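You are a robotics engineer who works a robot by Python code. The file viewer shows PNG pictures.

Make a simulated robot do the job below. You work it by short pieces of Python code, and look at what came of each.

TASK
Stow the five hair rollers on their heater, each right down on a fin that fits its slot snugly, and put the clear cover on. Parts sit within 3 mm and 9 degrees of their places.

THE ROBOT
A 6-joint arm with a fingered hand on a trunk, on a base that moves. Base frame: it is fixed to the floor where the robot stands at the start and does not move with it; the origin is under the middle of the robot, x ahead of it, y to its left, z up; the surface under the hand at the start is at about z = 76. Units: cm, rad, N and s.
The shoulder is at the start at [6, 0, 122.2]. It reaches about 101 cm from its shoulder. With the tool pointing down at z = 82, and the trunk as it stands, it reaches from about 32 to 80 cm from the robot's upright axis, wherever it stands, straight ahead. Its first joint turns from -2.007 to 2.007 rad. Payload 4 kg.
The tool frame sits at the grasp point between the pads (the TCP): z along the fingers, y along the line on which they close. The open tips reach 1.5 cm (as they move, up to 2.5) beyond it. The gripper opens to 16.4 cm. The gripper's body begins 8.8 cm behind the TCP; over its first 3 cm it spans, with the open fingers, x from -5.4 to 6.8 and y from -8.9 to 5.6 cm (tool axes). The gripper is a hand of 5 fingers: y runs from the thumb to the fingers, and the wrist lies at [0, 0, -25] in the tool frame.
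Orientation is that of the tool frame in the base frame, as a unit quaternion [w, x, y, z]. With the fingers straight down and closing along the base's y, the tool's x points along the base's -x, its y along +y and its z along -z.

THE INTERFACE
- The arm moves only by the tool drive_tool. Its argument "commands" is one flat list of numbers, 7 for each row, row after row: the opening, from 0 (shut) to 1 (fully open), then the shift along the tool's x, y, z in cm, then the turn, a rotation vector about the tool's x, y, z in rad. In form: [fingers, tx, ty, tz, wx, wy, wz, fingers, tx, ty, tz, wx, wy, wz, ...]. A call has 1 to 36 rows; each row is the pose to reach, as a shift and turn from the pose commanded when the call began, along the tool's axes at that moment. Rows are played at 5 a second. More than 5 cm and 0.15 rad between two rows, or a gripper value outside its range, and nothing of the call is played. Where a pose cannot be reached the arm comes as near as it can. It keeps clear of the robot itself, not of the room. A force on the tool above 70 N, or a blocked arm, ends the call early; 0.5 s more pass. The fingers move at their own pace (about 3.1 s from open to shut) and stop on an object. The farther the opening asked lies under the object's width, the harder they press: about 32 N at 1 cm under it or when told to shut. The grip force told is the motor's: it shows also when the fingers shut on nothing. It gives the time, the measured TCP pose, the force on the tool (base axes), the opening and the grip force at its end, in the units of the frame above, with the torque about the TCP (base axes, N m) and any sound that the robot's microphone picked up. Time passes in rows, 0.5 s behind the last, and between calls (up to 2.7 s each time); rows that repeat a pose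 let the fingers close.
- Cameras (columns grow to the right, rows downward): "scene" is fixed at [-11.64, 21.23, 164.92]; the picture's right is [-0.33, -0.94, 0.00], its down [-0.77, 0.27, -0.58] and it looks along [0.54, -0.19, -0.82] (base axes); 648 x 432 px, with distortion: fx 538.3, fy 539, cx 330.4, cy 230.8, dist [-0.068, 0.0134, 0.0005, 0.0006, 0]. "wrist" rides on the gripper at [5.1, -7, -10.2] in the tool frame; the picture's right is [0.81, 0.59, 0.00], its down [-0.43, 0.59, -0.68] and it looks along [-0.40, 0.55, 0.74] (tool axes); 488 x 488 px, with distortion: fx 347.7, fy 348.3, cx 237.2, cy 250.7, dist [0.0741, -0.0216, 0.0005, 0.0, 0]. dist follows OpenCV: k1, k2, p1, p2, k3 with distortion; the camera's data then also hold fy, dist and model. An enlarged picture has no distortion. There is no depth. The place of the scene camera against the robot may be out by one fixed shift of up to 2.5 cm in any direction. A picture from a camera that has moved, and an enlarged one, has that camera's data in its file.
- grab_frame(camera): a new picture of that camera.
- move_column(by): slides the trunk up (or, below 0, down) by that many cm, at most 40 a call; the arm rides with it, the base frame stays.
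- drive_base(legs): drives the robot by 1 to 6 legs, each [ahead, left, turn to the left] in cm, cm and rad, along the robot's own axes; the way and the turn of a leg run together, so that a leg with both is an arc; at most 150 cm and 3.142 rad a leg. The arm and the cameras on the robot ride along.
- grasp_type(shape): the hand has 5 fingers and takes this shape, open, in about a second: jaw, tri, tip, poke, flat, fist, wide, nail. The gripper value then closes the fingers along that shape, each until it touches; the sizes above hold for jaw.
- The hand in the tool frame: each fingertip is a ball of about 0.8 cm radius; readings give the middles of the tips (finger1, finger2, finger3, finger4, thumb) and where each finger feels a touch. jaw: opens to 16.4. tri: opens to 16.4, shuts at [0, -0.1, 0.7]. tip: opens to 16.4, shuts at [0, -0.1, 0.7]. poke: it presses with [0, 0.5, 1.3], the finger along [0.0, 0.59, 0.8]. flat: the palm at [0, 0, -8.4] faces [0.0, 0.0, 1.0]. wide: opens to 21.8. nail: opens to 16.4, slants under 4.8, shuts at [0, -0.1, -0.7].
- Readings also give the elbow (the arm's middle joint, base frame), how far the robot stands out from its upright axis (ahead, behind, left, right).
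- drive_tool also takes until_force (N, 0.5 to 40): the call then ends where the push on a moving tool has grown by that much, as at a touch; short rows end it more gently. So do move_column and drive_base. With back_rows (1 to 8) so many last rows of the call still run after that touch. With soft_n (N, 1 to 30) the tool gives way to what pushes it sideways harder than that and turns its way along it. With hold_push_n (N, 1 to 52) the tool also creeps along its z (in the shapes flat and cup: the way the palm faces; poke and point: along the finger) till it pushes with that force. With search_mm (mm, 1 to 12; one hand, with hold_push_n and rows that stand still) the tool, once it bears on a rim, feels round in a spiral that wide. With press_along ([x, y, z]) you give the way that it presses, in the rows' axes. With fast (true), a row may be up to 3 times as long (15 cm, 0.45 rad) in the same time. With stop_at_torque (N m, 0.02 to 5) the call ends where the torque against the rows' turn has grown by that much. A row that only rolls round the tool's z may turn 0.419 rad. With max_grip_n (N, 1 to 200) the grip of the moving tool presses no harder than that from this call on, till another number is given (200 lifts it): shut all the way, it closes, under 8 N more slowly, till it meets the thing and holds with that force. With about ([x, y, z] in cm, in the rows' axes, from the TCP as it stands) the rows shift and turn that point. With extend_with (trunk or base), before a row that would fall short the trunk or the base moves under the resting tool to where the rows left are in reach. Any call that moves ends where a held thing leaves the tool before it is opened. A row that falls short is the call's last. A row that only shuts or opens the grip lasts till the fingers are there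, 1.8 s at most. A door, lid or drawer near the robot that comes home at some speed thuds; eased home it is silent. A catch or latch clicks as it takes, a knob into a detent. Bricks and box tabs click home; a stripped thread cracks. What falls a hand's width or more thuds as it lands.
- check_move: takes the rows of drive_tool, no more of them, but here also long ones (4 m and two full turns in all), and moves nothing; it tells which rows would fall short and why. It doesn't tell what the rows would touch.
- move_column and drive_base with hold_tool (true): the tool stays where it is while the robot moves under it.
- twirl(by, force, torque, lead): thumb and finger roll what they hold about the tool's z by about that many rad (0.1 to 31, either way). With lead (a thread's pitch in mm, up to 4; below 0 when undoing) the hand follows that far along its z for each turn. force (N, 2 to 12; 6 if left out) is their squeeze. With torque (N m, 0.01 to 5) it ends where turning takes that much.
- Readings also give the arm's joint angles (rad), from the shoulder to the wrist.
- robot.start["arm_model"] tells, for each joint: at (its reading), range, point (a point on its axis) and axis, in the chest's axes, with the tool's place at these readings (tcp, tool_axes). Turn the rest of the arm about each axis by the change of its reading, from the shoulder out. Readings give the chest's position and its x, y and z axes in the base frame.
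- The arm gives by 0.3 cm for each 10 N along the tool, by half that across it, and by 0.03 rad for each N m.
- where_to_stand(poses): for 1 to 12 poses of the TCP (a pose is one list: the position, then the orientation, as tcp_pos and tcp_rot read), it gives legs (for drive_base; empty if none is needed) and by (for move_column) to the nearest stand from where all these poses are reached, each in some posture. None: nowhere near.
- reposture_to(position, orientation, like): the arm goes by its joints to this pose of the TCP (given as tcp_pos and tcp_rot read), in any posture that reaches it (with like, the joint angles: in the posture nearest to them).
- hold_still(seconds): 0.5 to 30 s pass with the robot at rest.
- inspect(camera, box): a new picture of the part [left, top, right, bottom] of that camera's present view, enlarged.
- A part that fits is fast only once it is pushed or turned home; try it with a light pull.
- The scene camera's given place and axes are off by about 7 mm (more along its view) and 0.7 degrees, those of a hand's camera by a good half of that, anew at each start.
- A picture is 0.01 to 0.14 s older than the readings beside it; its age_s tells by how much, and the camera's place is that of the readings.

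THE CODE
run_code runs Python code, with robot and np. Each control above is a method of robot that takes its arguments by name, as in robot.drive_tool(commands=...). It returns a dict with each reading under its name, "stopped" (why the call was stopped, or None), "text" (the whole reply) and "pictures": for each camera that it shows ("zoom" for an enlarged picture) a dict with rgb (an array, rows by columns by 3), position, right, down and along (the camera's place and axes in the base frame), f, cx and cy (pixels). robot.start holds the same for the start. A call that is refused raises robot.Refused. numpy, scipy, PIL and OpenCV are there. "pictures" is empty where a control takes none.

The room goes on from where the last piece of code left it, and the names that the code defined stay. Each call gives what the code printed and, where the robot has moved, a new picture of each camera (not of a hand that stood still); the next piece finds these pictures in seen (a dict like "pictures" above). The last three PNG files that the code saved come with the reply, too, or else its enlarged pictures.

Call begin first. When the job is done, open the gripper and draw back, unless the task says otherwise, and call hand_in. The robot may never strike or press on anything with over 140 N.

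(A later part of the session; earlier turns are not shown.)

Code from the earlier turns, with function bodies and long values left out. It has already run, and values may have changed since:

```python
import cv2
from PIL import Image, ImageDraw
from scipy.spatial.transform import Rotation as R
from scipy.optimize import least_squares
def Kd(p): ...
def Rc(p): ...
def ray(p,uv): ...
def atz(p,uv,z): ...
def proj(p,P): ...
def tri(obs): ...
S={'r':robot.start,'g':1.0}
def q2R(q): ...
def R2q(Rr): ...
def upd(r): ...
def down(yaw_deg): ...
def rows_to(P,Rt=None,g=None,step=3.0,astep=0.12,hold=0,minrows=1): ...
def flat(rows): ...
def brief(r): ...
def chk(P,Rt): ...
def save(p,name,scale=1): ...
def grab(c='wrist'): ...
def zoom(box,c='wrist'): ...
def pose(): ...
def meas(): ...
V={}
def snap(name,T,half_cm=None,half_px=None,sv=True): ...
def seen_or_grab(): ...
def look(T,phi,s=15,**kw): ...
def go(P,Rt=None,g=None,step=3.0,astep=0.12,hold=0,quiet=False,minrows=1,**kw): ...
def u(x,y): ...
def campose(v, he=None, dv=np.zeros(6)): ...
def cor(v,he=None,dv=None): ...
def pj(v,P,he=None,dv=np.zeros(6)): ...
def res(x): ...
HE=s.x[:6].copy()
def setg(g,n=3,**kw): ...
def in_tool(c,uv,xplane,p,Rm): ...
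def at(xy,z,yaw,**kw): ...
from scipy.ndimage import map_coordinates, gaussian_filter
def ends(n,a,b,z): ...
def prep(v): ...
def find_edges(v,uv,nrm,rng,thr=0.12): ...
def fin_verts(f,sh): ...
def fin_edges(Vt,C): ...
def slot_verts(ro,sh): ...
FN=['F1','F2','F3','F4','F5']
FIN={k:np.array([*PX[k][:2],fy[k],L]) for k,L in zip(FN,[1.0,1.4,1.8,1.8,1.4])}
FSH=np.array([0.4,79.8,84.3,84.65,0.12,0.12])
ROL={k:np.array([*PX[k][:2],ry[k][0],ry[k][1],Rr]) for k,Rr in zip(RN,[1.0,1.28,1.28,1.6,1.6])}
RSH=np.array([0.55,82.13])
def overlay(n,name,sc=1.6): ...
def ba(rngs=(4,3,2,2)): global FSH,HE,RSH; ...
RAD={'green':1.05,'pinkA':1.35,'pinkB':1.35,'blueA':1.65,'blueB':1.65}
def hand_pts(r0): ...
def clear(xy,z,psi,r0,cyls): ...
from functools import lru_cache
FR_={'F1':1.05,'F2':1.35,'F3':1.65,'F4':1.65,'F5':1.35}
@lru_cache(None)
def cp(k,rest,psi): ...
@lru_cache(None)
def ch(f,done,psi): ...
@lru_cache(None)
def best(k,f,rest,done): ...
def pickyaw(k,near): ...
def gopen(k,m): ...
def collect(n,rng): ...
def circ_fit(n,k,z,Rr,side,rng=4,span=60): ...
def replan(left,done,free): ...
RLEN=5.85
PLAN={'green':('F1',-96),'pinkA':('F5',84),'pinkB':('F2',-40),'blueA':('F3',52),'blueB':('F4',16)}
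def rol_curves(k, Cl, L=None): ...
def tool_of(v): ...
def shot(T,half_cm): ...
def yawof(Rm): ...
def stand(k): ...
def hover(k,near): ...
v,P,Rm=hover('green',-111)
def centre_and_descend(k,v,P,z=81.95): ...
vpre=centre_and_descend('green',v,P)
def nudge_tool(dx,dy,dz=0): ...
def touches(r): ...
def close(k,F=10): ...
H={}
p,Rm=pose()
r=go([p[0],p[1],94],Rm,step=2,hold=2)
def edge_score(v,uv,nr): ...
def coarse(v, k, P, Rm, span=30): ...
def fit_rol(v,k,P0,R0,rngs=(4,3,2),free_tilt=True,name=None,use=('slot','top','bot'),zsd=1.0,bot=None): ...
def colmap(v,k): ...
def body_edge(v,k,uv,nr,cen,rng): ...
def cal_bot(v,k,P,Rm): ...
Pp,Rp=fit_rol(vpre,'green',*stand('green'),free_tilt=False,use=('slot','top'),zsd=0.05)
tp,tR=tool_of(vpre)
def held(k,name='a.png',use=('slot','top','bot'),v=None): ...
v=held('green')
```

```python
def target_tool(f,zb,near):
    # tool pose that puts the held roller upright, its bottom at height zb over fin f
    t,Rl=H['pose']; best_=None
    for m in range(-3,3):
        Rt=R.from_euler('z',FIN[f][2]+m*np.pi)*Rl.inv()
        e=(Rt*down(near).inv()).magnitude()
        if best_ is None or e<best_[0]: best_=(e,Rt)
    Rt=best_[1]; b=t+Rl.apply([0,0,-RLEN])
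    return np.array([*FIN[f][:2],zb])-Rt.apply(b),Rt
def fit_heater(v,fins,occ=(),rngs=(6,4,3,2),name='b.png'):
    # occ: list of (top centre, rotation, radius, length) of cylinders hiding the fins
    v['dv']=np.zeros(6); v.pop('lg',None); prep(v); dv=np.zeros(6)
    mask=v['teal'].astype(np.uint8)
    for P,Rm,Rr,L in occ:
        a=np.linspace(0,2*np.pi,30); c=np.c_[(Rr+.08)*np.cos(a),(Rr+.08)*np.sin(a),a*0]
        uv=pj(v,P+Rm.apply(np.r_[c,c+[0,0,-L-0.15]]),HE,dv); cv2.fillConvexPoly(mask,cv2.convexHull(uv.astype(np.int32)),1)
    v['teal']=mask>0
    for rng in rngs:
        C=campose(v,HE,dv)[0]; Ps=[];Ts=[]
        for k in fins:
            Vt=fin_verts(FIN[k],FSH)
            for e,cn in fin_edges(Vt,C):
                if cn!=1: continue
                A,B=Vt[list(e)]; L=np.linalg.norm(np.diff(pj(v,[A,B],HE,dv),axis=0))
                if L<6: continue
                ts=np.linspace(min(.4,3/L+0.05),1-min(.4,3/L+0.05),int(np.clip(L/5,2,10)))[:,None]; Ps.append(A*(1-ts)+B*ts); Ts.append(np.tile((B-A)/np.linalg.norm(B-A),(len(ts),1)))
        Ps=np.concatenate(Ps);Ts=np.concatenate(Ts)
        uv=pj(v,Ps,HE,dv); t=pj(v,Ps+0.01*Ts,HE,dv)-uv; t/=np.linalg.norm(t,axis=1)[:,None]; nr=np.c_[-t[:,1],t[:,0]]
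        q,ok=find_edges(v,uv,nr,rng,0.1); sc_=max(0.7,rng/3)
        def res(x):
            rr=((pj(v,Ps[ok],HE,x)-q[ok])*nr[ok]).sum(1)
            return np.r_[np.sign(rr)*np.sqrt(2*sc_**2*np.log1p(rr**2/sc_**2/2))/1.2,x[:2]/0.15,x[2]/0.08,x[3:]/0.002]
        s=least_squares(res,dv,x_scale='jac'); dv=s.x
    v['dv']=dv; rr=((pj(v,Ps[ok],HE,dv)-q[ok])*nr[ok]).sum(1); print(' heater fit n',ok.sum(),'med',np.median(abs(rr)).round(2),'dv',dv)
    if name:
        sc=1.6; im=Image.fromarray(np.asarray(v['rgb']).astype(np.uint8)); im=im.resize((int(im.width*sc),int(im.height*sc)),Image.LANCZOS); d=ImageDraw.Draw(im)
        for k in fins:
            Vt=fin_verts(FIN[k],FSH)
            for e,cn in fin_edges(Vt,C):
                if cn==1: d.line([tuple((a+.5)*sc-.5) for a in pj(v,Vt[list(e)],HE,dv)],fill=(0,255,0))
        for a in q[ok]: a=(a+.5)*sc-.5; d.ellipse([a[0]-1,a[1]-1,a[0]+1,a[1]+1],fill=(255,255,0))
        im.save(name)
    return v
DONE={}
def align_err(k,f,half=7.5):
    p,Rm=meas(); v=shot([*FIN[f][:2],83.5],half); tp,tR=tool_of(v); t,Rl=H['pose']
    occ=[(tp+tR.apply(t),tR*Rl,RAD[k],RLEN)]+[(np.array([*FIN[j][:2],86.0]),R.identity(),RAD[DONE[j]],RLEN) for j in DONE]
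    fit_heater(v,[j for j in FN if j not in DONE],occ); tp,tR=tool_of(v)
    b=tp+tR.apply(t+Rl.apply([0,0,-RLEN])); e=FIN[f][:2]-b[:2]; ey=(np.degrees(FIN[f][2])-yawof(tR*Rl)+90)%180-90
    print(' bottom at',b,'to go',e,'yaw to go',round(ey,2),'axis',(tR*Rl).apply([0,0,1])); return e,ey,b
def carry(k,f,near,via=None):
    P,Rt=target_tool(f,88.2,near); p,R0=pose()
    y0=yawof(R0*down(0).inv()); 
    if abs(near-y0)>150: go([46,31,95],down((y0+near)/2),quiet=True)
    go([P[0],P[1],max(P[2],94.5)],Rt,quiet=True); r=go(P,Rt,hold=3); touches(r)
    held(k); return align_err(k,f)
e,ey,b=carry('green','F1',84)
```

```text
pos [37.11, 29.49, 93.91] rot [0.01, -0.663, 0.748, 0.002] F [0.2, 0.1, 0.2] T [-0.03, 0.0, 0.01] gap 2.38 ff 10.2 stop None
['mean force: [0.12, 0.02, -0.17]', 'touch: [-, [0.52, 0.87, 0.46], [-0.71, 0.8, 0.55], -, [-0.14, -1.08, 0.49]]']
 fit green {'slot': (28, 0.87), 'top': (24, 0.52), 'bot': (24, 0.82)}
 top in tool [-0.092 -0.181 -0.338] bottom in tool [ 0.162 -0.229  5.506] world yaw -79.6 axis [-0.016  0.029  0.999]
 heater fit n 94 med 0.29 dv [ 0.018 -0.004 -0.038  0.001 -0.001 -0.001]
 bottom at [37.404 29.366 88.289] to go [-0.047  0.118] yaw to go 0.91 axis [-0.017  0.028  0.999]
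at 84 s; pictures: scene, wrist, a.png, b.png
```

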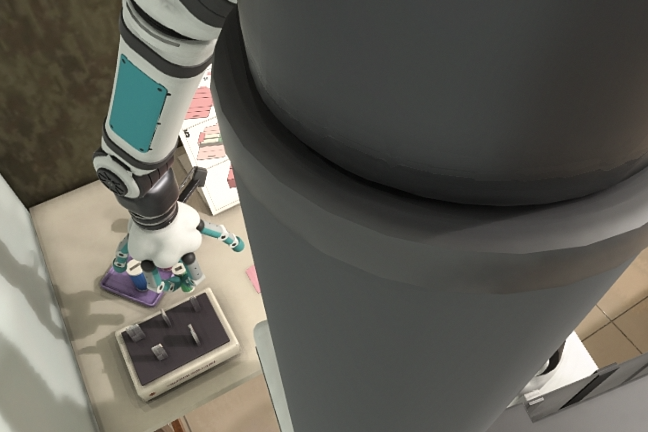

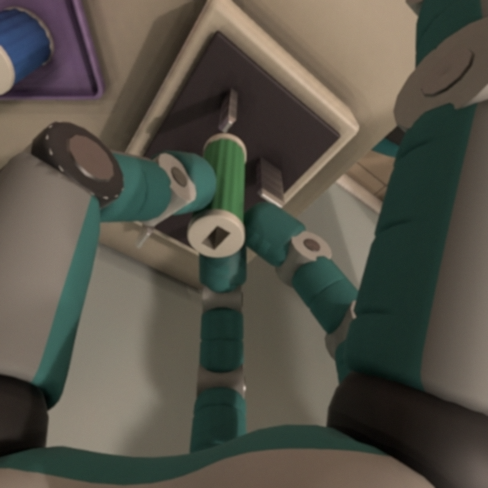

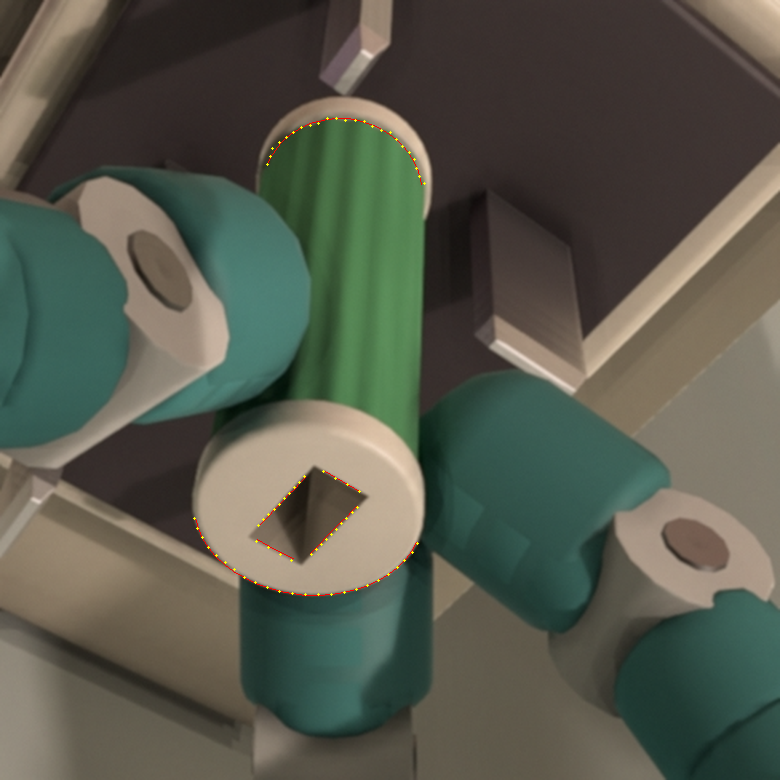

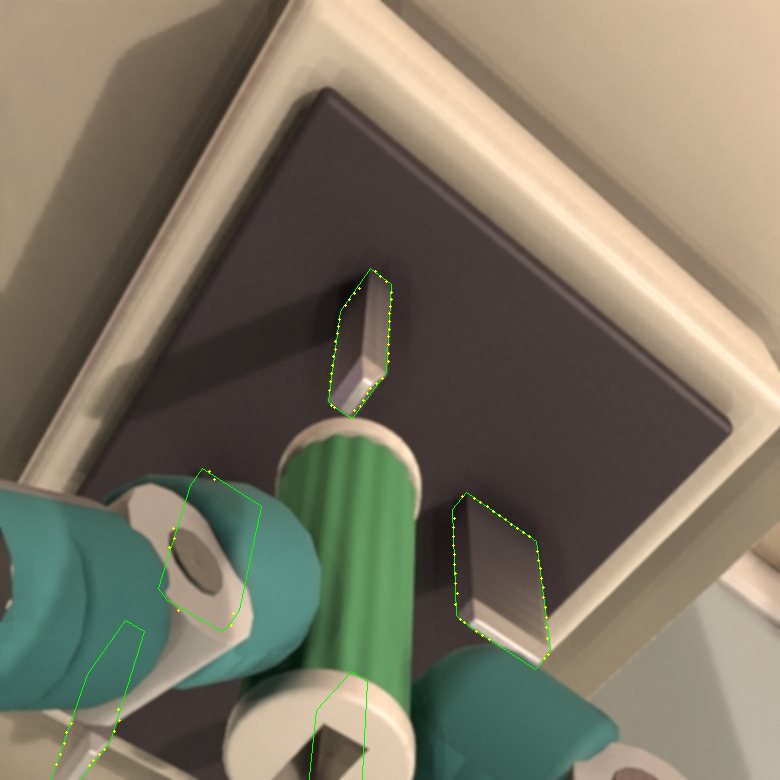

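```python
def approach(k,f,near,zb):
    P,Rt=target_tool(f,zb,near); P[:2]+=H.get('off',0)
    r=go(P,Rt,step=1.0,hold=3,until_force=3); touches(r)
    held(k); return align_err(k,f)
H['off']=np.zeros(2)
e,ey,b=approach('green','F1',84,85.4)
```

```text
pos [37.18, 29.47, 91.12] rot [0.014, -0.669, 0.743, 0.015] F [-0.5, -0.3, -0.8] T [0.0, 0.01, 0.0] gap 2.42 ff 10.1 stop None
['mean force: [0.03, 0.13, -0.45]', 'touch: [-, [0.45, 0.76, 0.48], [-0.72, 0.78, 0.49], -, [-0.09, -1.1, 0.47]]']
 fit green {'slot': (28, 0.81), 'top': (24, 0.38), 'bot': (24, 0.85)}
 top in tool [-0.062 -0.214 -0.349] bottom in tool [ 0.116 -0.199  5.499] world yaw -78.0 axis [ 0.008 -0.01   1.   ]
 heater fit n 78 med 0.25 dv [ 0.028  0.066 -0.012  0.001 -0.    -0.001]
 bottom at [37.438 29.499 85.491] to go [-0.081 -0.015] yaw to go -0.75 axis [ 0.008 -0.01   1.   ]
at 86 s; pictures: scene, wrist, a.png, b.png
```

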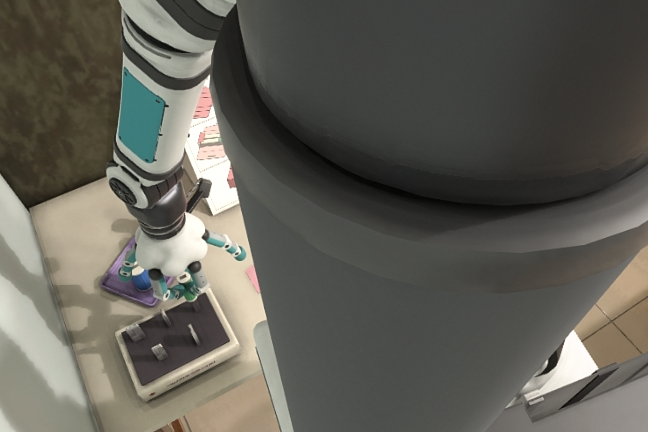

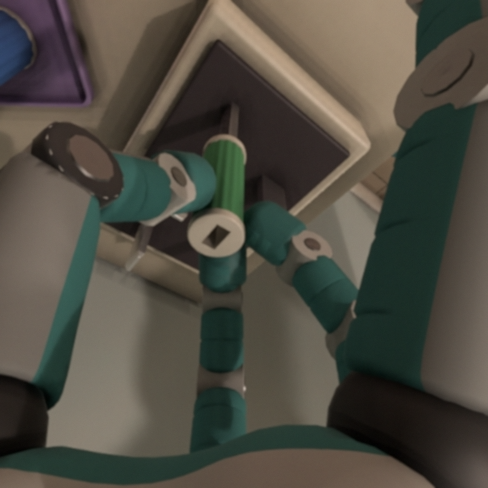

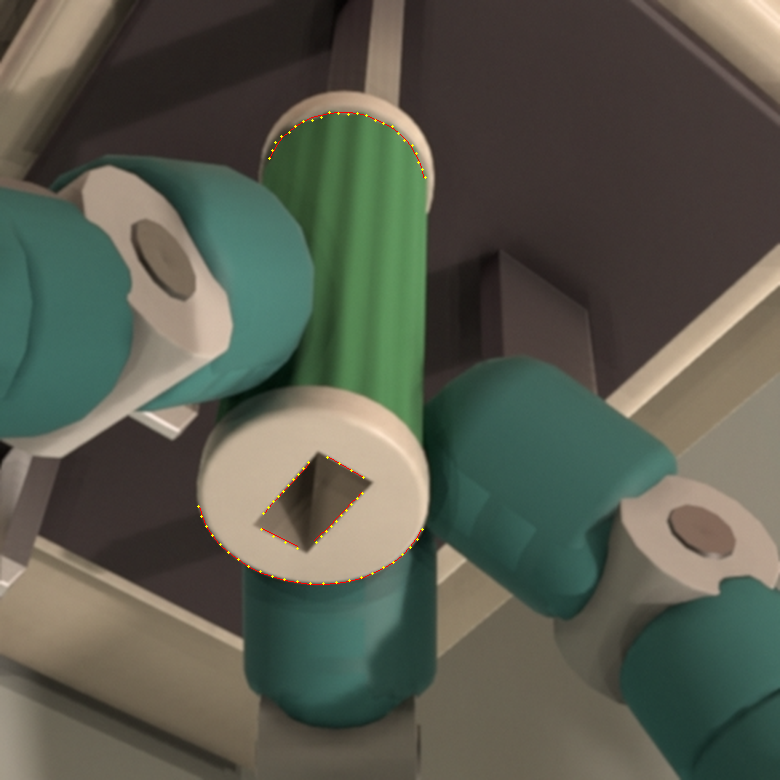

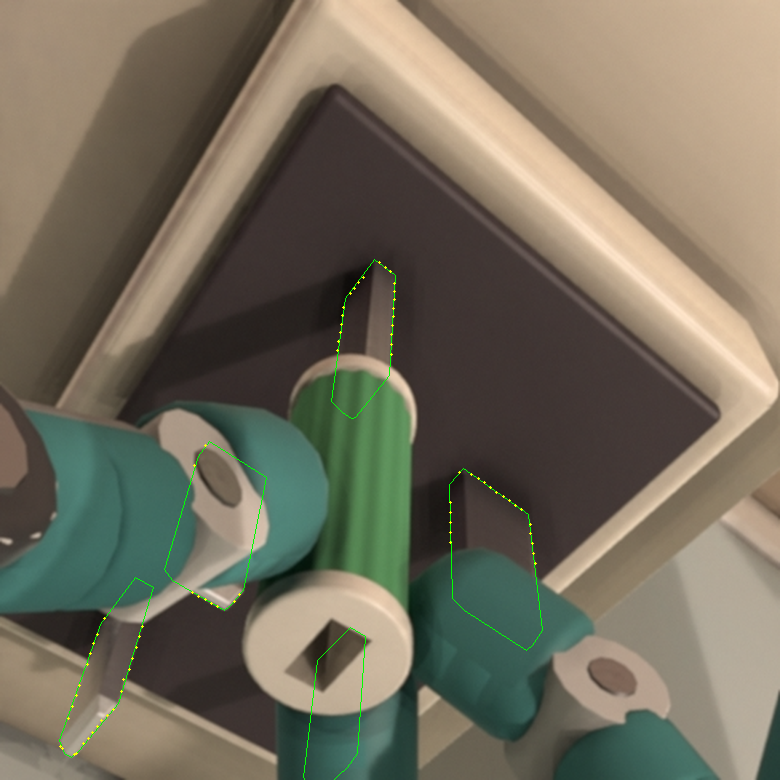

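```python
def enter(k,f,e,ey,b,zb=83.2,F=4):
    p,Rm=pose(); t,Rl=H['pose']; bl=t+Rl.apply([0,0,-RLEN])
    ax=(Rm*Rl).apply([0,0,1]); R2=R.from_euler('z',ey*0.7,degrees=True)*R.from_rotvec(0.5*np.cross(ax,[0,0,1]))*Rm
    P=p+Rm.apply(bl)-R2.apply(bl)+[e[0],e[1],0]
    go(P,R2,hold=2,quiet=True)
    H['dz']=P[2]-b[2]; H['ins']=(P.copy(),R2)
    r=go([P[0],P[1],zb+H['dz']],R2,step=0.15,hold=3,until_force=F); touches(r); print('bottom z',r['tcp_pos'][2]-H['dz']); return r
r=enter('green','F1',e,ey,b)
v=held('green')
```

```text
pos [37.24, 29.62, 90.58] rot [0.014, -0.665, 0.746, 0.011] F [0.4, -0.7, 1.6] T [0.03, -0.02, 0.03] gap 2.32 ff 9.9 stop stopped in row 5: the force on the tool changed by as much as was asked; the commanded pose now lies on the row's line, as far along as the tool got
['touch: [-, [0.44, 0.8, 0.49], [-0.74, 0.78, 0.49], -, [-0.17, -1.15, 0.43]]']
bottom z 85.16147764937968
 fit green {'slot': (28, 0.8), 'top': (24, 0.37), 'bot': (24, 0.83)}
 top in tool [-0.086 -0.179 -0.344] bottom in tool [ 0.034 -0.302  5.503] world yaw -80.0 axis [-0.024 -0.01   1.   ]
at 88 s; pictures: scene, wrist, a.png
```

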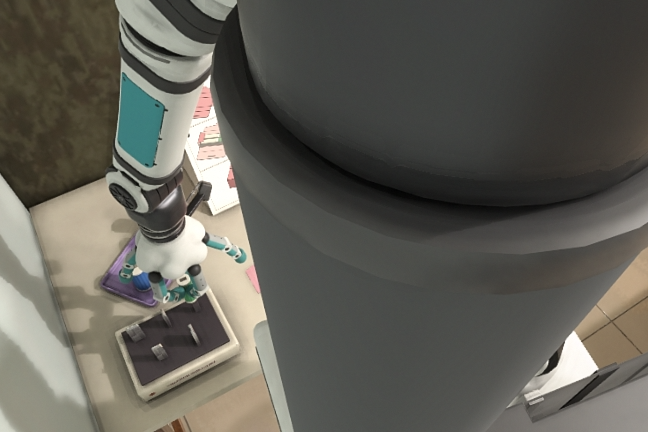

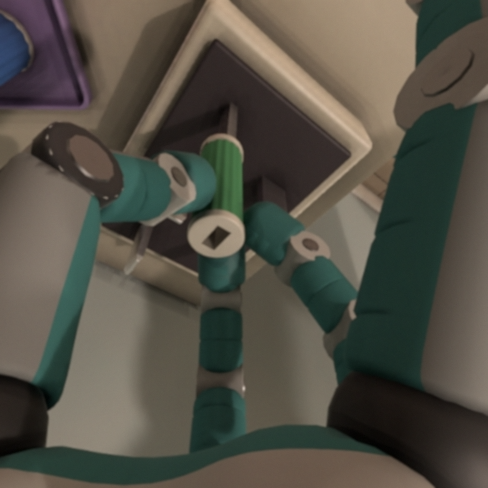

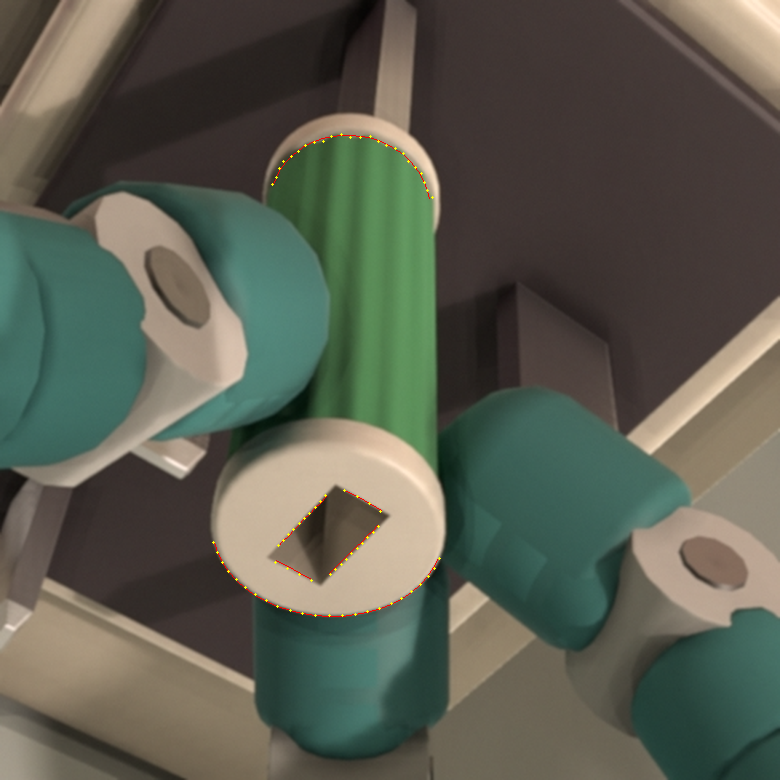

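```python
e,ey,b=align_err('green','F1')
r=upd(robot.hold_still(seconds=1)); print(r['text'])
v=shot([*FIN['F1'][:2],84],2.5); save(v,'c.png',1.6)
print(H['ins'][0])
```

```text
heater fit n 83 med 0.24 dv [ 0.024  0.042 -0.075  0.    -0.     0.   ]
 bottom at [37.405 29.632 85.172] to go [-0.048 -0.148] yaw to go 1.24 axis [-0.024 -0.011  1.   ]
clock: 88.9
tcp_pos: [37.24, 29.62, 90.58]
tcp_rot: [0.014, -0.665, 0.746, 0.011]
ft_force: [0.5, 0.4, 0.7]
mean force: [0.19, 0.02, 1.22]
ft_torque: [-0.02, -0.03, 0.01]
finger_gap: 2.32
finger_force: 10.4
shape: tri
fingertips: [[8.86, -2.98, 0.48], [0.97, 1.23, 0.5], [-1.06, 1.3, 0.53], [-8.93, -2.77, 0.45], [0.04, -1.78, 0.55]]
touch: [-, [0.49, 0.84, 0.43], [-0.66, 0.81, 0.47], -, [-0.13, -1.12, 0.48]]
joint angles: [-0.747, 0.529, 0.0, 2.171, 0.054, 0.414, -2.332]
elbow: [21.35, 14.37, 150.73]
trunk travel left (down, up): [-75.0, 24.0]
robot x, y, heading: [0.18, 0.31, -0.001]
stands out: [46.0, 30.8, 39.4, 30.8]
chest position: [0.08, 0.24, 122.19]
chest axes: [[1.0, 0.0, -0.0009], [0.0, 1.0, -0.002], [0.0009, 0.002, 1.0]]
[37.06  29.452 90.909]
at 89 s; pictures: scene, wrist, b.png, c.png
```

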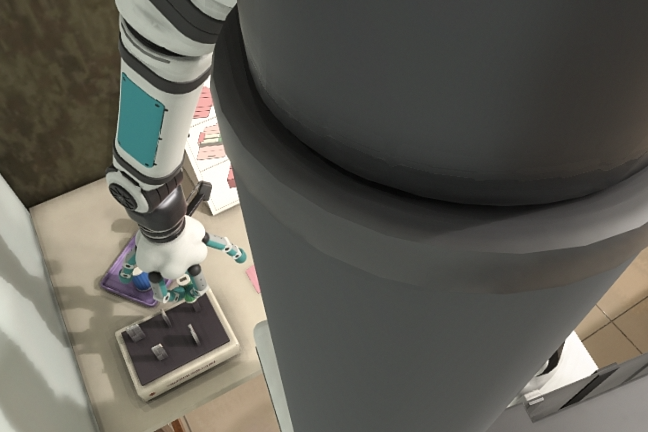

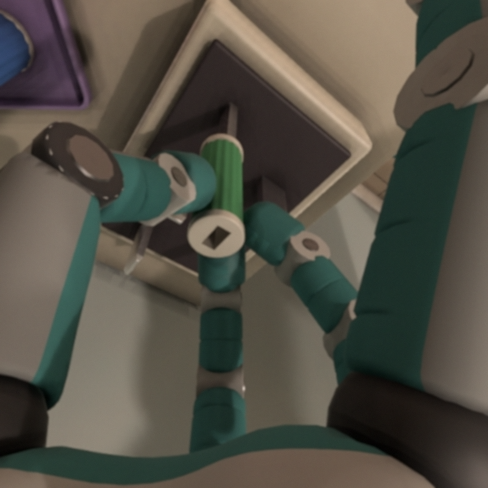

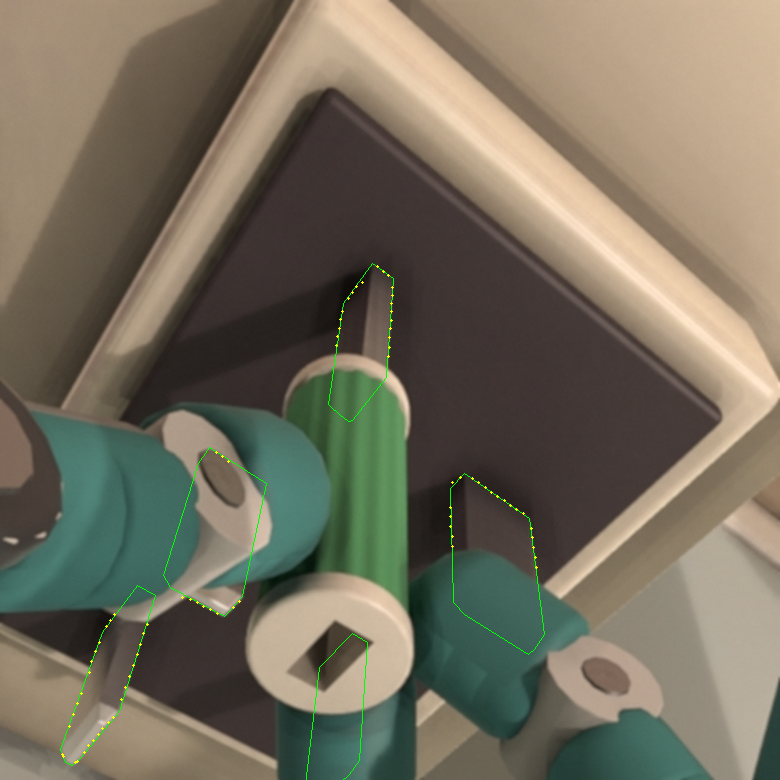

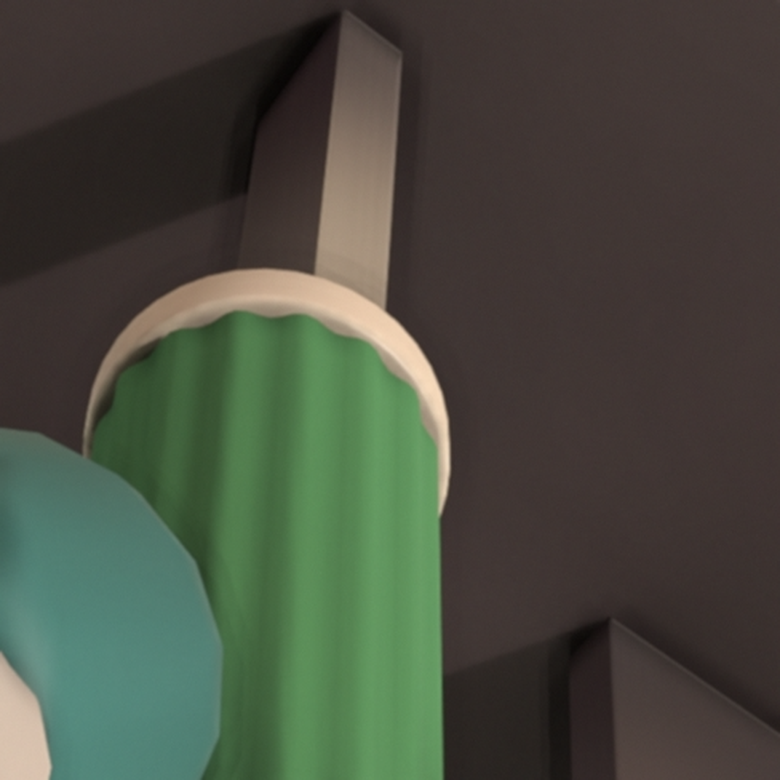

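```python
def outer_bot(v,k,P,Rm,L0=6.1):
    dv=v.get('dv',np.zeros(6)); C=campose(v,HE,dv)[0]; prep(v); v['teal'][:]=False
    x=np.array([RAD[k],L0,0])
    cu=[c_ for c_ in rol_curves(k,Rm.inv().apply(C-P),1.0) if c_[0]=='bot'][0]
    pts=lambda x:P+Rm.apply(cu[1]*[x[0]/RAD[k],x[0]/RAD[k],x[1]]+x[2]*cu[2][12])
    for rng in (6,3):
        uv=pj(v,pts(x),HE,dv); t=pj(v,pts(x)+0.01*Rm.apply(cu[2]),HE,dv)-uv; t/=np.linalg.norm(t,axis=1)[:,None]; nr=np.c_[-t[:,1],t[:,0]]
        q,ok=find_edges(v,uv,nr,rng)
        s=least_squares(lambda x:(((pj(v,pts(x),HE,dv)-q)*nr).sum(1))[ok],x,loss='cauchy',f_scale=0.7); x=s.x
    print('outer r,L,side',x,ok.sum(),np.abs(s.fun).mean())
v=H['v']; tp,tR=tool_of(v); t,Rl=H['pose']; outer_bot(v,'green',tp+tR.apply(t),tR*Rl)
for n,k in (('t100','green'),('t30','green'),('t100','pinkB'),('t30','pinkB'),('t-25','pinkB'),('t100','blueA'),('t30','blueB')):
    print(n,k,end=' '); outer_bot(V[n],k,*stand(k),L0=6.3)
```

```text
outer r,L,side [ 1.052  6.05  -0.006] 24 0.15547845118392453
t100 green outer r,L,side [ 0.925  6.332 -0.08 ] 24 0.6071378718197826
t30 green outer r,L,side [0.921 6.322 0.101] 24 0.6249608770168075
t100 pinkB outer r,L,side [ 1.263  6.168 -0.107] 24 0.7645331825543291
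t30 pinkB outer r,L,side [1.278 6.325 0.039] 24 0.47525848204976606
t-25 pinkB outer r,L,side [ 1.652  5.296 -0.174] 23 0.786397179741607
t100 blueA outer r,L,side [ 1.484  6.424 -0.097] 24 0.6629102795381946
t30 blueB outer r,L,side [1.473 6.572 0.023] 23 0.7081552400765707
at 89 s; pictures: none, as the robot has not moved
```

```python
RLEN=6.15
p,Rm=meas(); S['cmd']=(np.array([*H['ins'][0][:2],p[2]-0.1]),H['ins'][1])
go(pose()[0]+[0,0,0.7],hold=3)
def held(k,name='a.png',use=('slot','top','bot'),v=None,zsd=0.01):
    p,Rm=meas()
    if v is None: v=shot(p+Rm.apply([0,0,2.2]),4.2)
    tp,tR=tool_of(v); t0,R0=H['pose']; t0=np.array([t0[0],t0[1],H['z']])
    P,Rr=fit_rol(v,k,tp+tR.apply(t0),tR*R0,name=name,use=use,zsd=zsd,bot=H['bot'])
    t=tR.inv().apply(P-tp); Rl=tR.inv()*Rr; b=t+Rl.apply([0,0,-RLEN])
    print(' top in tool',t,'bottom in tool',b,'world yaw',round(yawof(Rr),1),'axis',Rr.apply([0,0,1]))
    H['pose']=(t,Rl); H['v']=v; return v
H['z']=-0.18
v=held('green'); tp,tR=tool_of(v); t,Rl=H['pose']; outer_bot(v,'green',tp+tR.apply(t),tR*Rl)
e,ey,b=align_err('green','F1')
```

```text
pos [37.06, 29.52, 91.3] rot [0.014, -0.665, 0.746, 0.011] F [0.0, -0.2, -0.6] T [0.0, 0.0, -0.04] gap 2.36 ff 9.7 stop None
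 fit green {'slot': (28, 1.32), 'top': (24, 0.57), 'bot': (24, 0.9)}
 top in tool [-0.153 -0.078 -0.184] bottom in tool [ 0.035 -0.212  5.961] world yaw -77.2 axis [-0.025 -0.001  1.   ]
outer r,L,side [ 1.061  6.033 -0.006] 24 0.13775315679145753
 heater fit n 77 med 0.25 dv [-0.119 -0.027  0.035  0.001  0.     0.   ]
 bottom at [37.331 29.691 85.357] to go [ 0.027 -0.207] yaw to go -1.56 axis [-0.025 -0.001  1.   ]
at 90 s; pictures: scene, wrist, a.png, b.png
```

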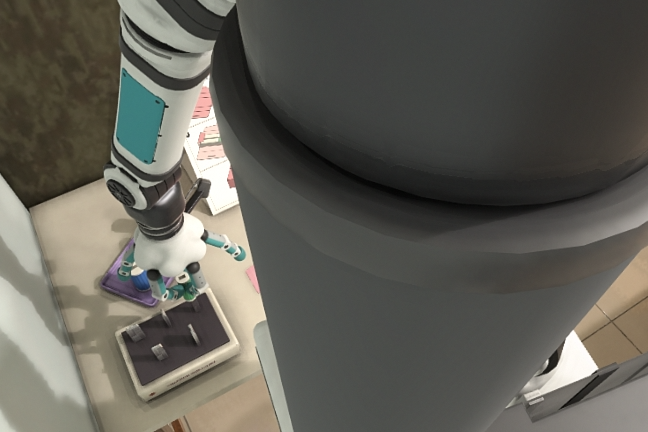

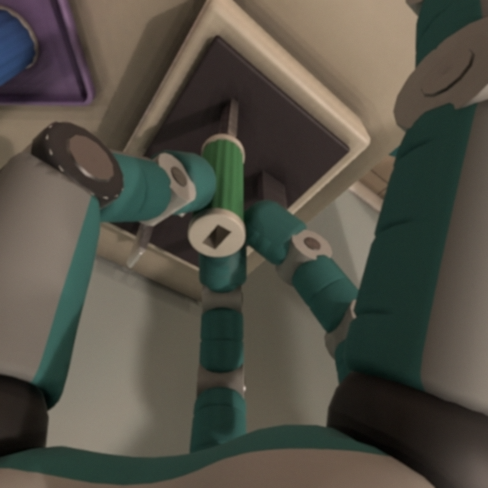

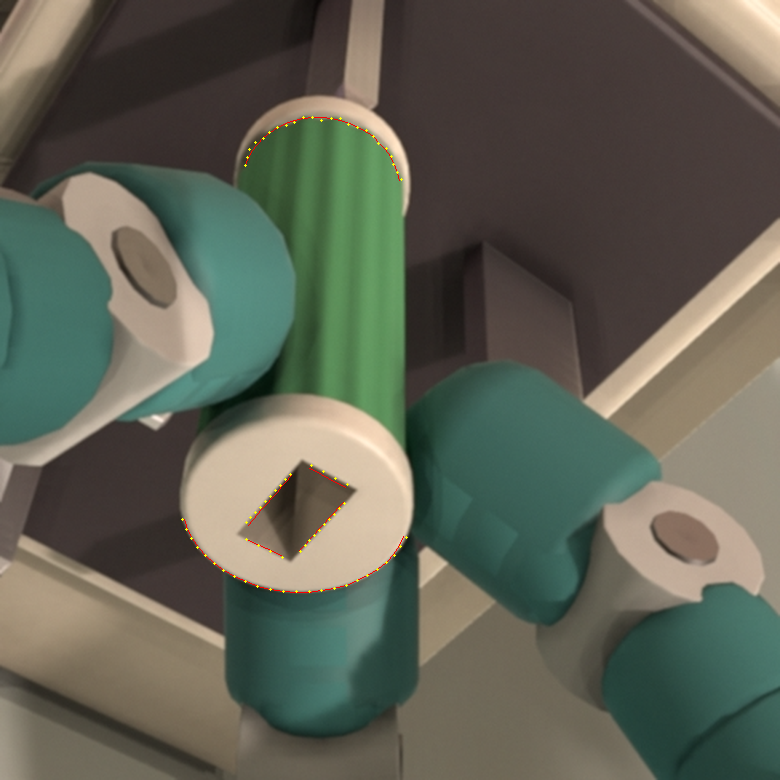

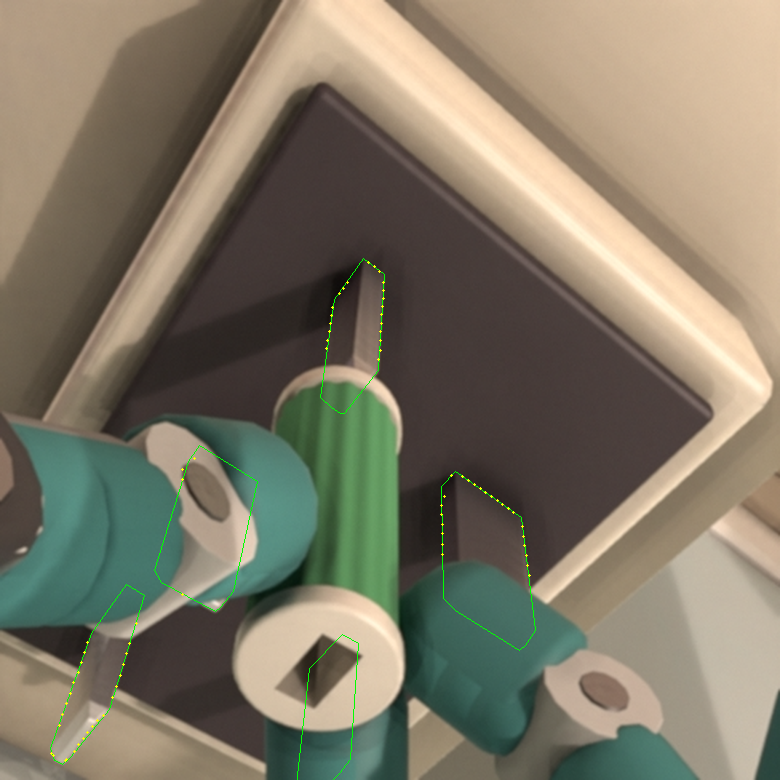

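```python
r=enter('green','F1',e,ey*0.5,b)
v=held('green')
```

```text
pos [37.24, 29.43, 89.14] rot [0.01, -0.662, 0.749, 0.014] F [0.6, 0.1, 0.3] T [0.02, -0.02, -0.01] gap 2.36 ff 10.0 stop None
['mean force: [0.13, 0.11, -0.03]', 'touch: [-, [0.46, 0.8, 0.48], [-0.72, 0.73, 0.58], -, [-0.11, -1.1, 0.48]]']
bottom z 83.31510619079977
 fit green {'slot': (28, 1.29), 'top': (24, 0.55), 'bot': (24, 0.81)}
 top in tool [-0.173 -0.077 -0.186] bottom in tool [ 0.038 -0.2    5.96 ] world yaw -78.5 axis [-0.012  0.002  1.   ]
at 94 s; pictures: scene, wrist, a.png
```

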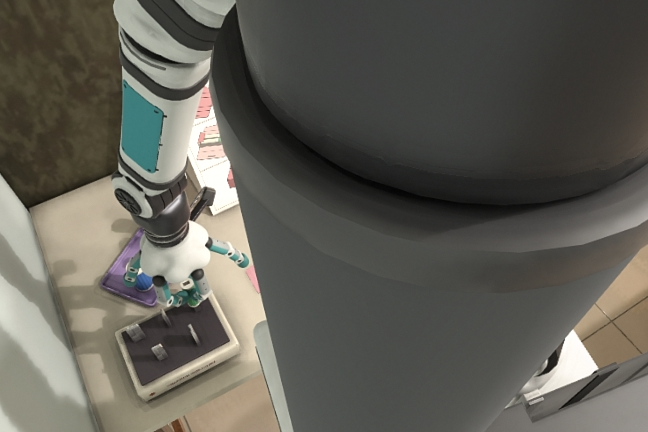

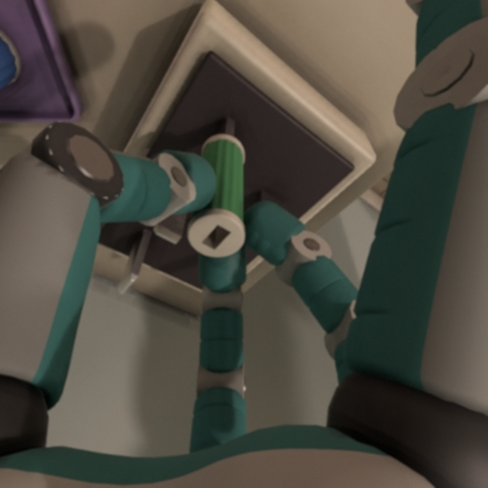

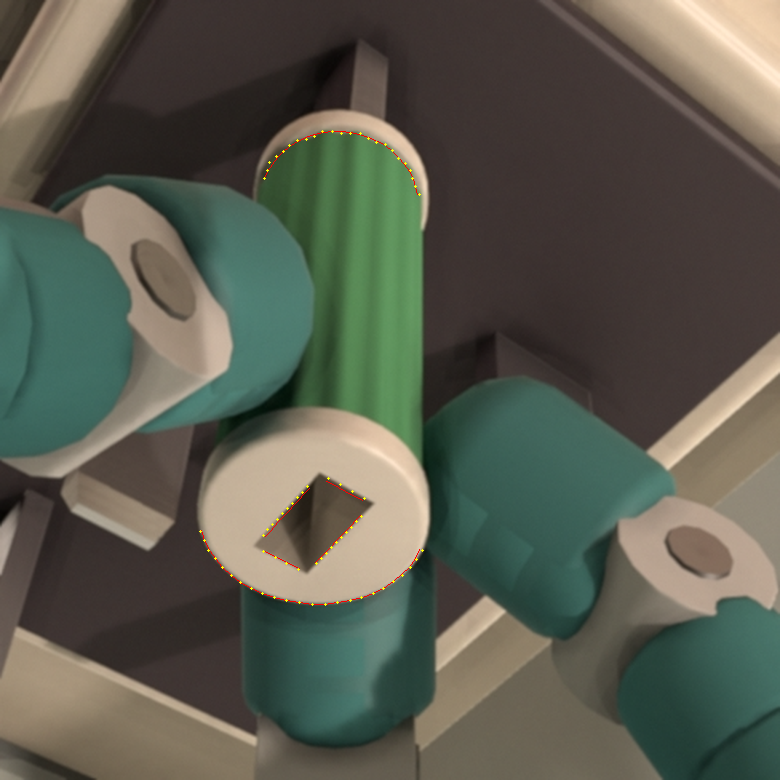

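```python
r=setg(0.07,5); print(r['finger_gap'],r['finger_force'],r['fingertips'])
def seat(F=5):
    p,Rm=pose(); r=go([p[0],p[1],79.6+H['dz']],Rm,step=0.25,hold=3,until_force=F); touches(r); print('bottom z',r['tcp_pos'][2]-H['dz']); return r
r=seat()
r=upd(robot.hold_still(seconds=0.6)); touches(r); print(r['fingertips'])
v=held('green')
```

```text
2.36 10.5 [[8.86, -2.98, 0.48], [0.86, 1.17, 0.43], [-0.9, 1.34, 0.49], [-8.93, -2.77, 0.45], [0.04, -1.78, 0.55]]
pos [37.24, 29.34, 86.09] rot [0.01, -0.662, 0.749, 0.014] F [-0.5, 0.2, 0.0] T [-0.01, -0.02, 0.02] gap 2.4 ff 9.4 stop stopped in row 15: the force on the tool changed by as much as was asked; the commanded pose now lies on the row's line, as far along as the tool got
['touch: [-, [0.56, 0.85, 0.57], [-0.76, 0.77, 0.49], -, [-0.12, -1.14, 0.45]]']
bottom z 80.26510619079977
['mean force: [-0.01, 0.44, 0.98]', 'touch: [-, [0.5, 0.85, 0.56], [-0.67, 0.74, 0.5], -, [-0.01, -1.06, 0.53]]']
[[8.86, -2.98, 0.48], [0.86, 1.17, 0.43], [-0.9, 1.34, 0.49], [-8.93, -2.77, 0.45], [0.04, -1.78, 0.55]]
 fit green {'slot': (24, 1.18), 'top': (24, 0.65), 'bot': (24, 0.81)}
 top in tool [-0.233 -0.059 -0.181] bottom in tool [ 0.036 -0.181  5.962] world yaw -78.6 axis [-0.01   0.011  1.   ]
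at 100 s; pictures: scene, wrist, a.png
```

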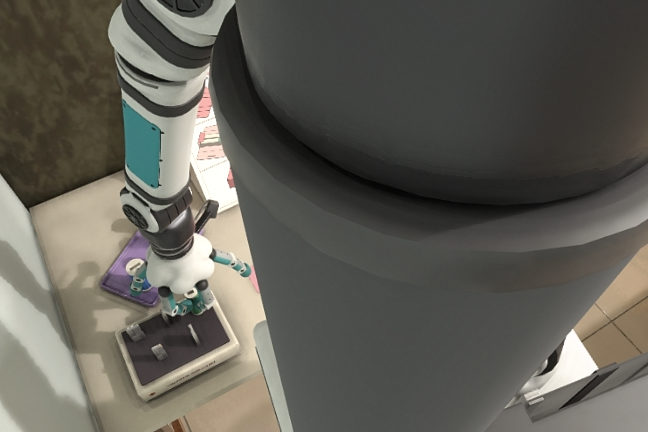

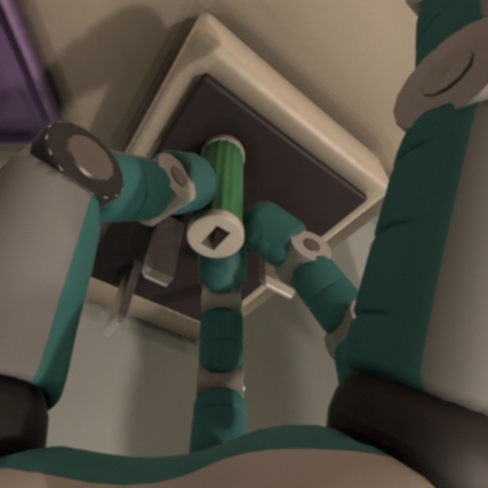

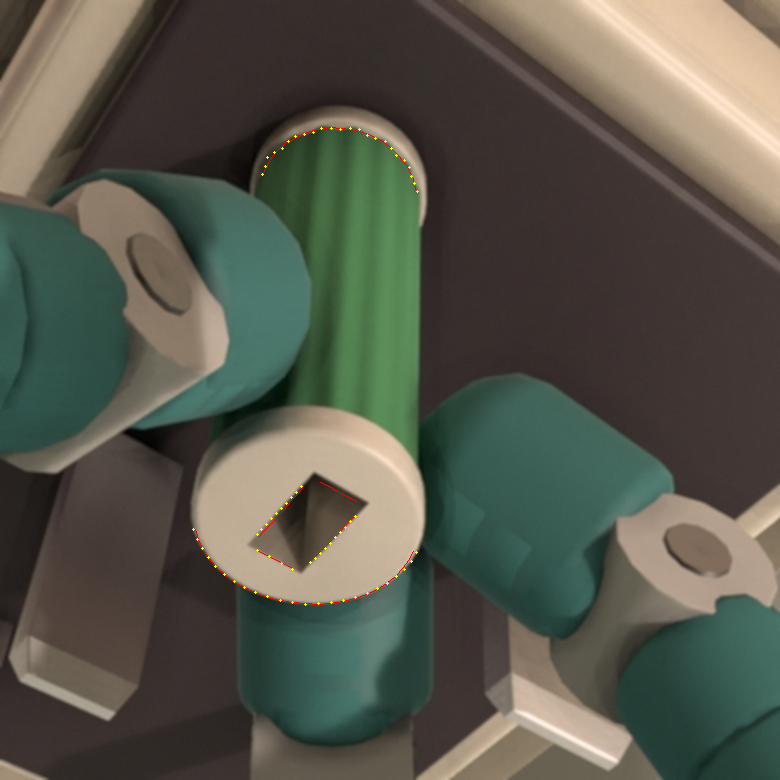

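```python
def release(k,f,m=0.5):
    r=setg(gopen(k,m),6); print(r['finger_gap'],r['fingertips']); touches(r)
    p,Rm=pose(); r=go(p+[0,0,2.5],Rm,step=0.6,until_force=4,quiet=True); r=go([p[0],p[1],94],pose()[1],quiet=True); DONE[f]=k
release('green','F1')
def hand_pts(r0):
    P=[]
    for a in (54,126,270):
        ch_=np.array([[r0,0.65],[r0+1.55,-0.9],[r0+3.75,-3.9]])
        for i in range(2):
            for t in np.linspace(0,1,5):
                rr,zz=ch_[i]*(1-t)+ch_[i+1]*t; P.append([rr*np.cos(np.radians(a)),rr*np.sin(np.radians(a)),zz,0.95])
    for a in (18,162):
        for tip in ((11.8,-1.1),(10.6,-0.2),(9.35,0.48)):
            for t in np.linspace(0,1,6):
                rr,zz=tip[0]*(1-t)+7*t,tip[1]*(1-t)-6*t; P.append([rr*np.cos(np.radians(-a)),rr*np.sin(np.radians(-a)),zz,0.95])
    P.append([5.6,-7.7,-11,3])
    return np.array(P)
@lru_cache(None)
def ch(f,done,psi): return clear(FIN[f][:2],86.05,psi,FR_[f]+0.8+0.45,[(*FIN[j][:2],FR_[j],86.25) for j in done]+[(*FIN[j][:2],FIN[j][3]/2,84.75) for j in FN if j not in done and j!=f])
@lru_cache(None)
def best(k,f,rest,done):
    dl=np.degrees(FIN[f][2]-ROL[k][2]); b=(-9,)
    for ps in range(-172,116,4):
        c1=ch(f,done,ps)
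        if c1<0: continue
        for m in (-2,-1,0,1,2):
            pp=int(round(ps-dl+180*m))
            if not -170<=pp<=100: continue
            c2=cp(k,rest,pp); sc_=min(c1,c2,1.2)-0.0005*abs(pp-ps)-0.002*max(0,-40-ps)
            if sc_>b[0]: b=(round(sc_,2),ps,pp,round(c1,2),round(c2,2))
    return b
replan(['pinkA','pinkB','blueA','blueB'],['F1'],['F2','F3','F4','F5'])
```

```text
3.21 [[11.31, -3.66, -1.05], [1.39, 1.92, 0.58], [-1.43, 1.99, 0.62], [-11.3, -3.66, -1.06], [0.01, -2.41, 0.61]]
['mean force: [-0.06, 0.09, 0.47]']
0.87 [('pinkA', 'F5', (0.94, 84.0, 5.0, 1.25, 0.98)), ('pinkB', 'F2', (1.15, -52.0, -98.0, 1.2, 1.44)), ('blueA', 'F4', (0.83, 16.0, -116.0, 0.89, 2.64)), ('blueB', 'F3', (0.78, -24.0, -14.0, 0.79, 6.09))]
0.82 [('blueB', 'F3', (0.73, 68.0, 78.0, 0.74, 1.93)), ('pinkA', 'F5', (0.94, 84.0, 5.0, 1.19, 0.98)), ('pinkB', 'F2', (1.11, -72.0, -118.0, 1.29, 2.37)), ('blueA', 'F4', (0.83, 16.0, -116.0, 0.89, 2.64))]
0.81 [('blueB', 'F4', (1.16, 4.0, -76.0, 1.26, 1.27)), ('pinkB', 'F5', (0.78, -48.0, -4.0, 0.82, 1.25)), ('blueA', 'F3', (0.96, 28.0, -14.0, 0.98, 2.12)), ('pinkA', 'F2', (0.72, -80.0, -70.0, 0.8, 4.38))]
0.8 [('blueA', 'F4', (1.13, -4.0, -136.0, 1.28, 1.25)), ('pinkA', 'F5', (1.16, 64.0, -15.0, 1.21, 1.62)), ('blueB', 'F3', (0.98, -20.0, -10.0, 1.08, 0.99)), ('pinkB', 'F2', (0.7, -80.0, -126.0, 0.8, 6.54))]
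0.8 [('blueB', 'F3', (0.73, 68.0, 78.0, 0.74, 1.93)), ('pinkB', 'F5', (0.8, -56.0, -12.0, 0.85, 1.16)), ('blueA', 'F4', (0.9, 108.0, -24.0, 0.97, 1.7)), ('pinkA', 'F2', (0.72, -80.0, -70.0, 0.8, 4.38))]
0.8 [('blueA', 'F4', (1.13, -4.0, -136.0, 1.28, 1.25)), ('pinkA', 'F2', (0.7, -20.0, -10.0, 0.7, 1.79)), ('blueB', 'F3', (1.2, -40.0, -30.0, 1.2, 1.65)), ('pinkB', 'F5', (0.81, 44.0, 88.0, 0.84, 6.65))]
0.79 [('pinkA', 'F5', (0.94, 84.0, 5.0, 1.25, 0.98)), ('blueA', 'F4', (1.14, 8.0, 56.0, 1.17, 1.44)), ('blueB', 'F3', (0.98, -20.0, -10.0, 1.08, 0.99)), ('pinkB', 'F2', (0.7, -80.0, -126.0, 0.8, 6.54))]
0.79 [('blueB', 'F3', (0.73, 68.0, 78.0, 0.74, 1.93)), ('pinkA', 'F5', (0.94, 84.0, 5.0, 1.19, 0.98)), ('blueA', 'F4', (1.14, 8.0, 56.0, 1.17, 1.44)), ('pinkB', 'F2', (0.7, -80.0, -126.0, 0.8, 6.54))]
at 104 s; pictures: scene, wrist
```

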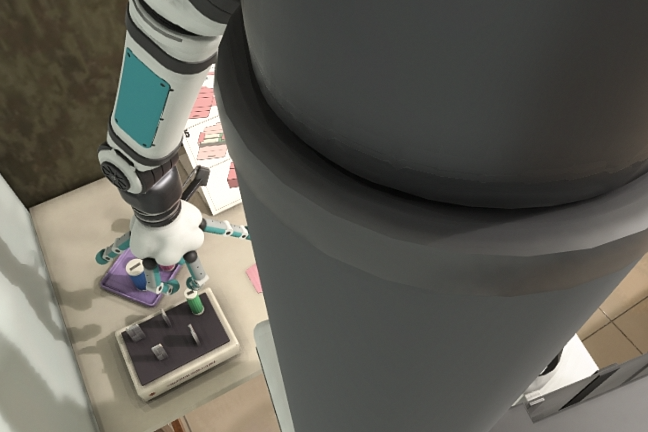

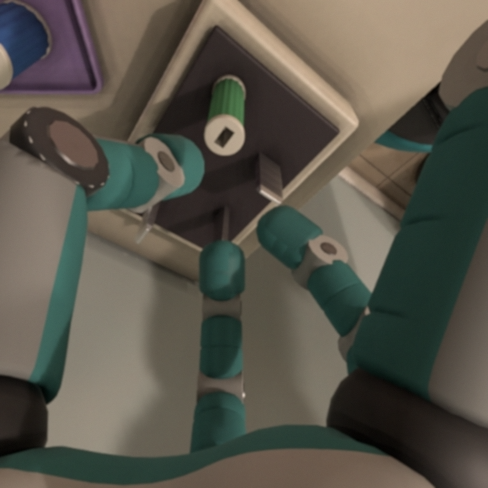

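```python
PLAN.update({'pinkA':('F5',84),'pinkB':('F2',-52),'blueA':('F4',16),'blueB':('F3',-24)})
RSH[0]=0.595
for k,L in (('green',1.095),('pinkA',1.595),('pinkB',1.595),('blueA',2.095),('blueB',2.095)): ROL[k][3]=L
def hover(k,near):
    pp=pickyaw(k,near); print('pick yaw',pp)
    go([*ROL[k][:2],92],down(pp),g=gopen(k,0.6),quiet=True)
    r=at(ROL[k][:2],85.0,pp)
    v=shot([*ROL[k][:2],80],4.5); P,Rm=fit_rol(v,k,*stand(k),free_tilt=False,name='a.png',zsd=0.01,use=('slot','top'))
    print('roller',P,yawof(Rm),'model',ROL[k][:2],np.degrees(ROL[k][2]),'tool by cam',tool_of(v)[0]); return v,P,Rm
v,P,Rm=hover('pinkA',5)
```

```text
pick yaw 4.5422639792712545
pos [55.58, 33.2, 84.88] rot [-0.002, -0.041, 0.999, -0.001] F [0.3, 0.1, 0.0] T [0.0, -0.01, 0.02] gap 4.09 ff 0.1 stop None
 fit pinkA {'slot': (28, 0.63), 'top': (24, 0.8)}
roller [55.723 33.21  82.205] 21.903409243668087 model [55.748 33.213] 21.286553711014438 tool by cam [55.657 33.249 84.87 ]
at 108 s; pictures: scene, wrist, a.png
```

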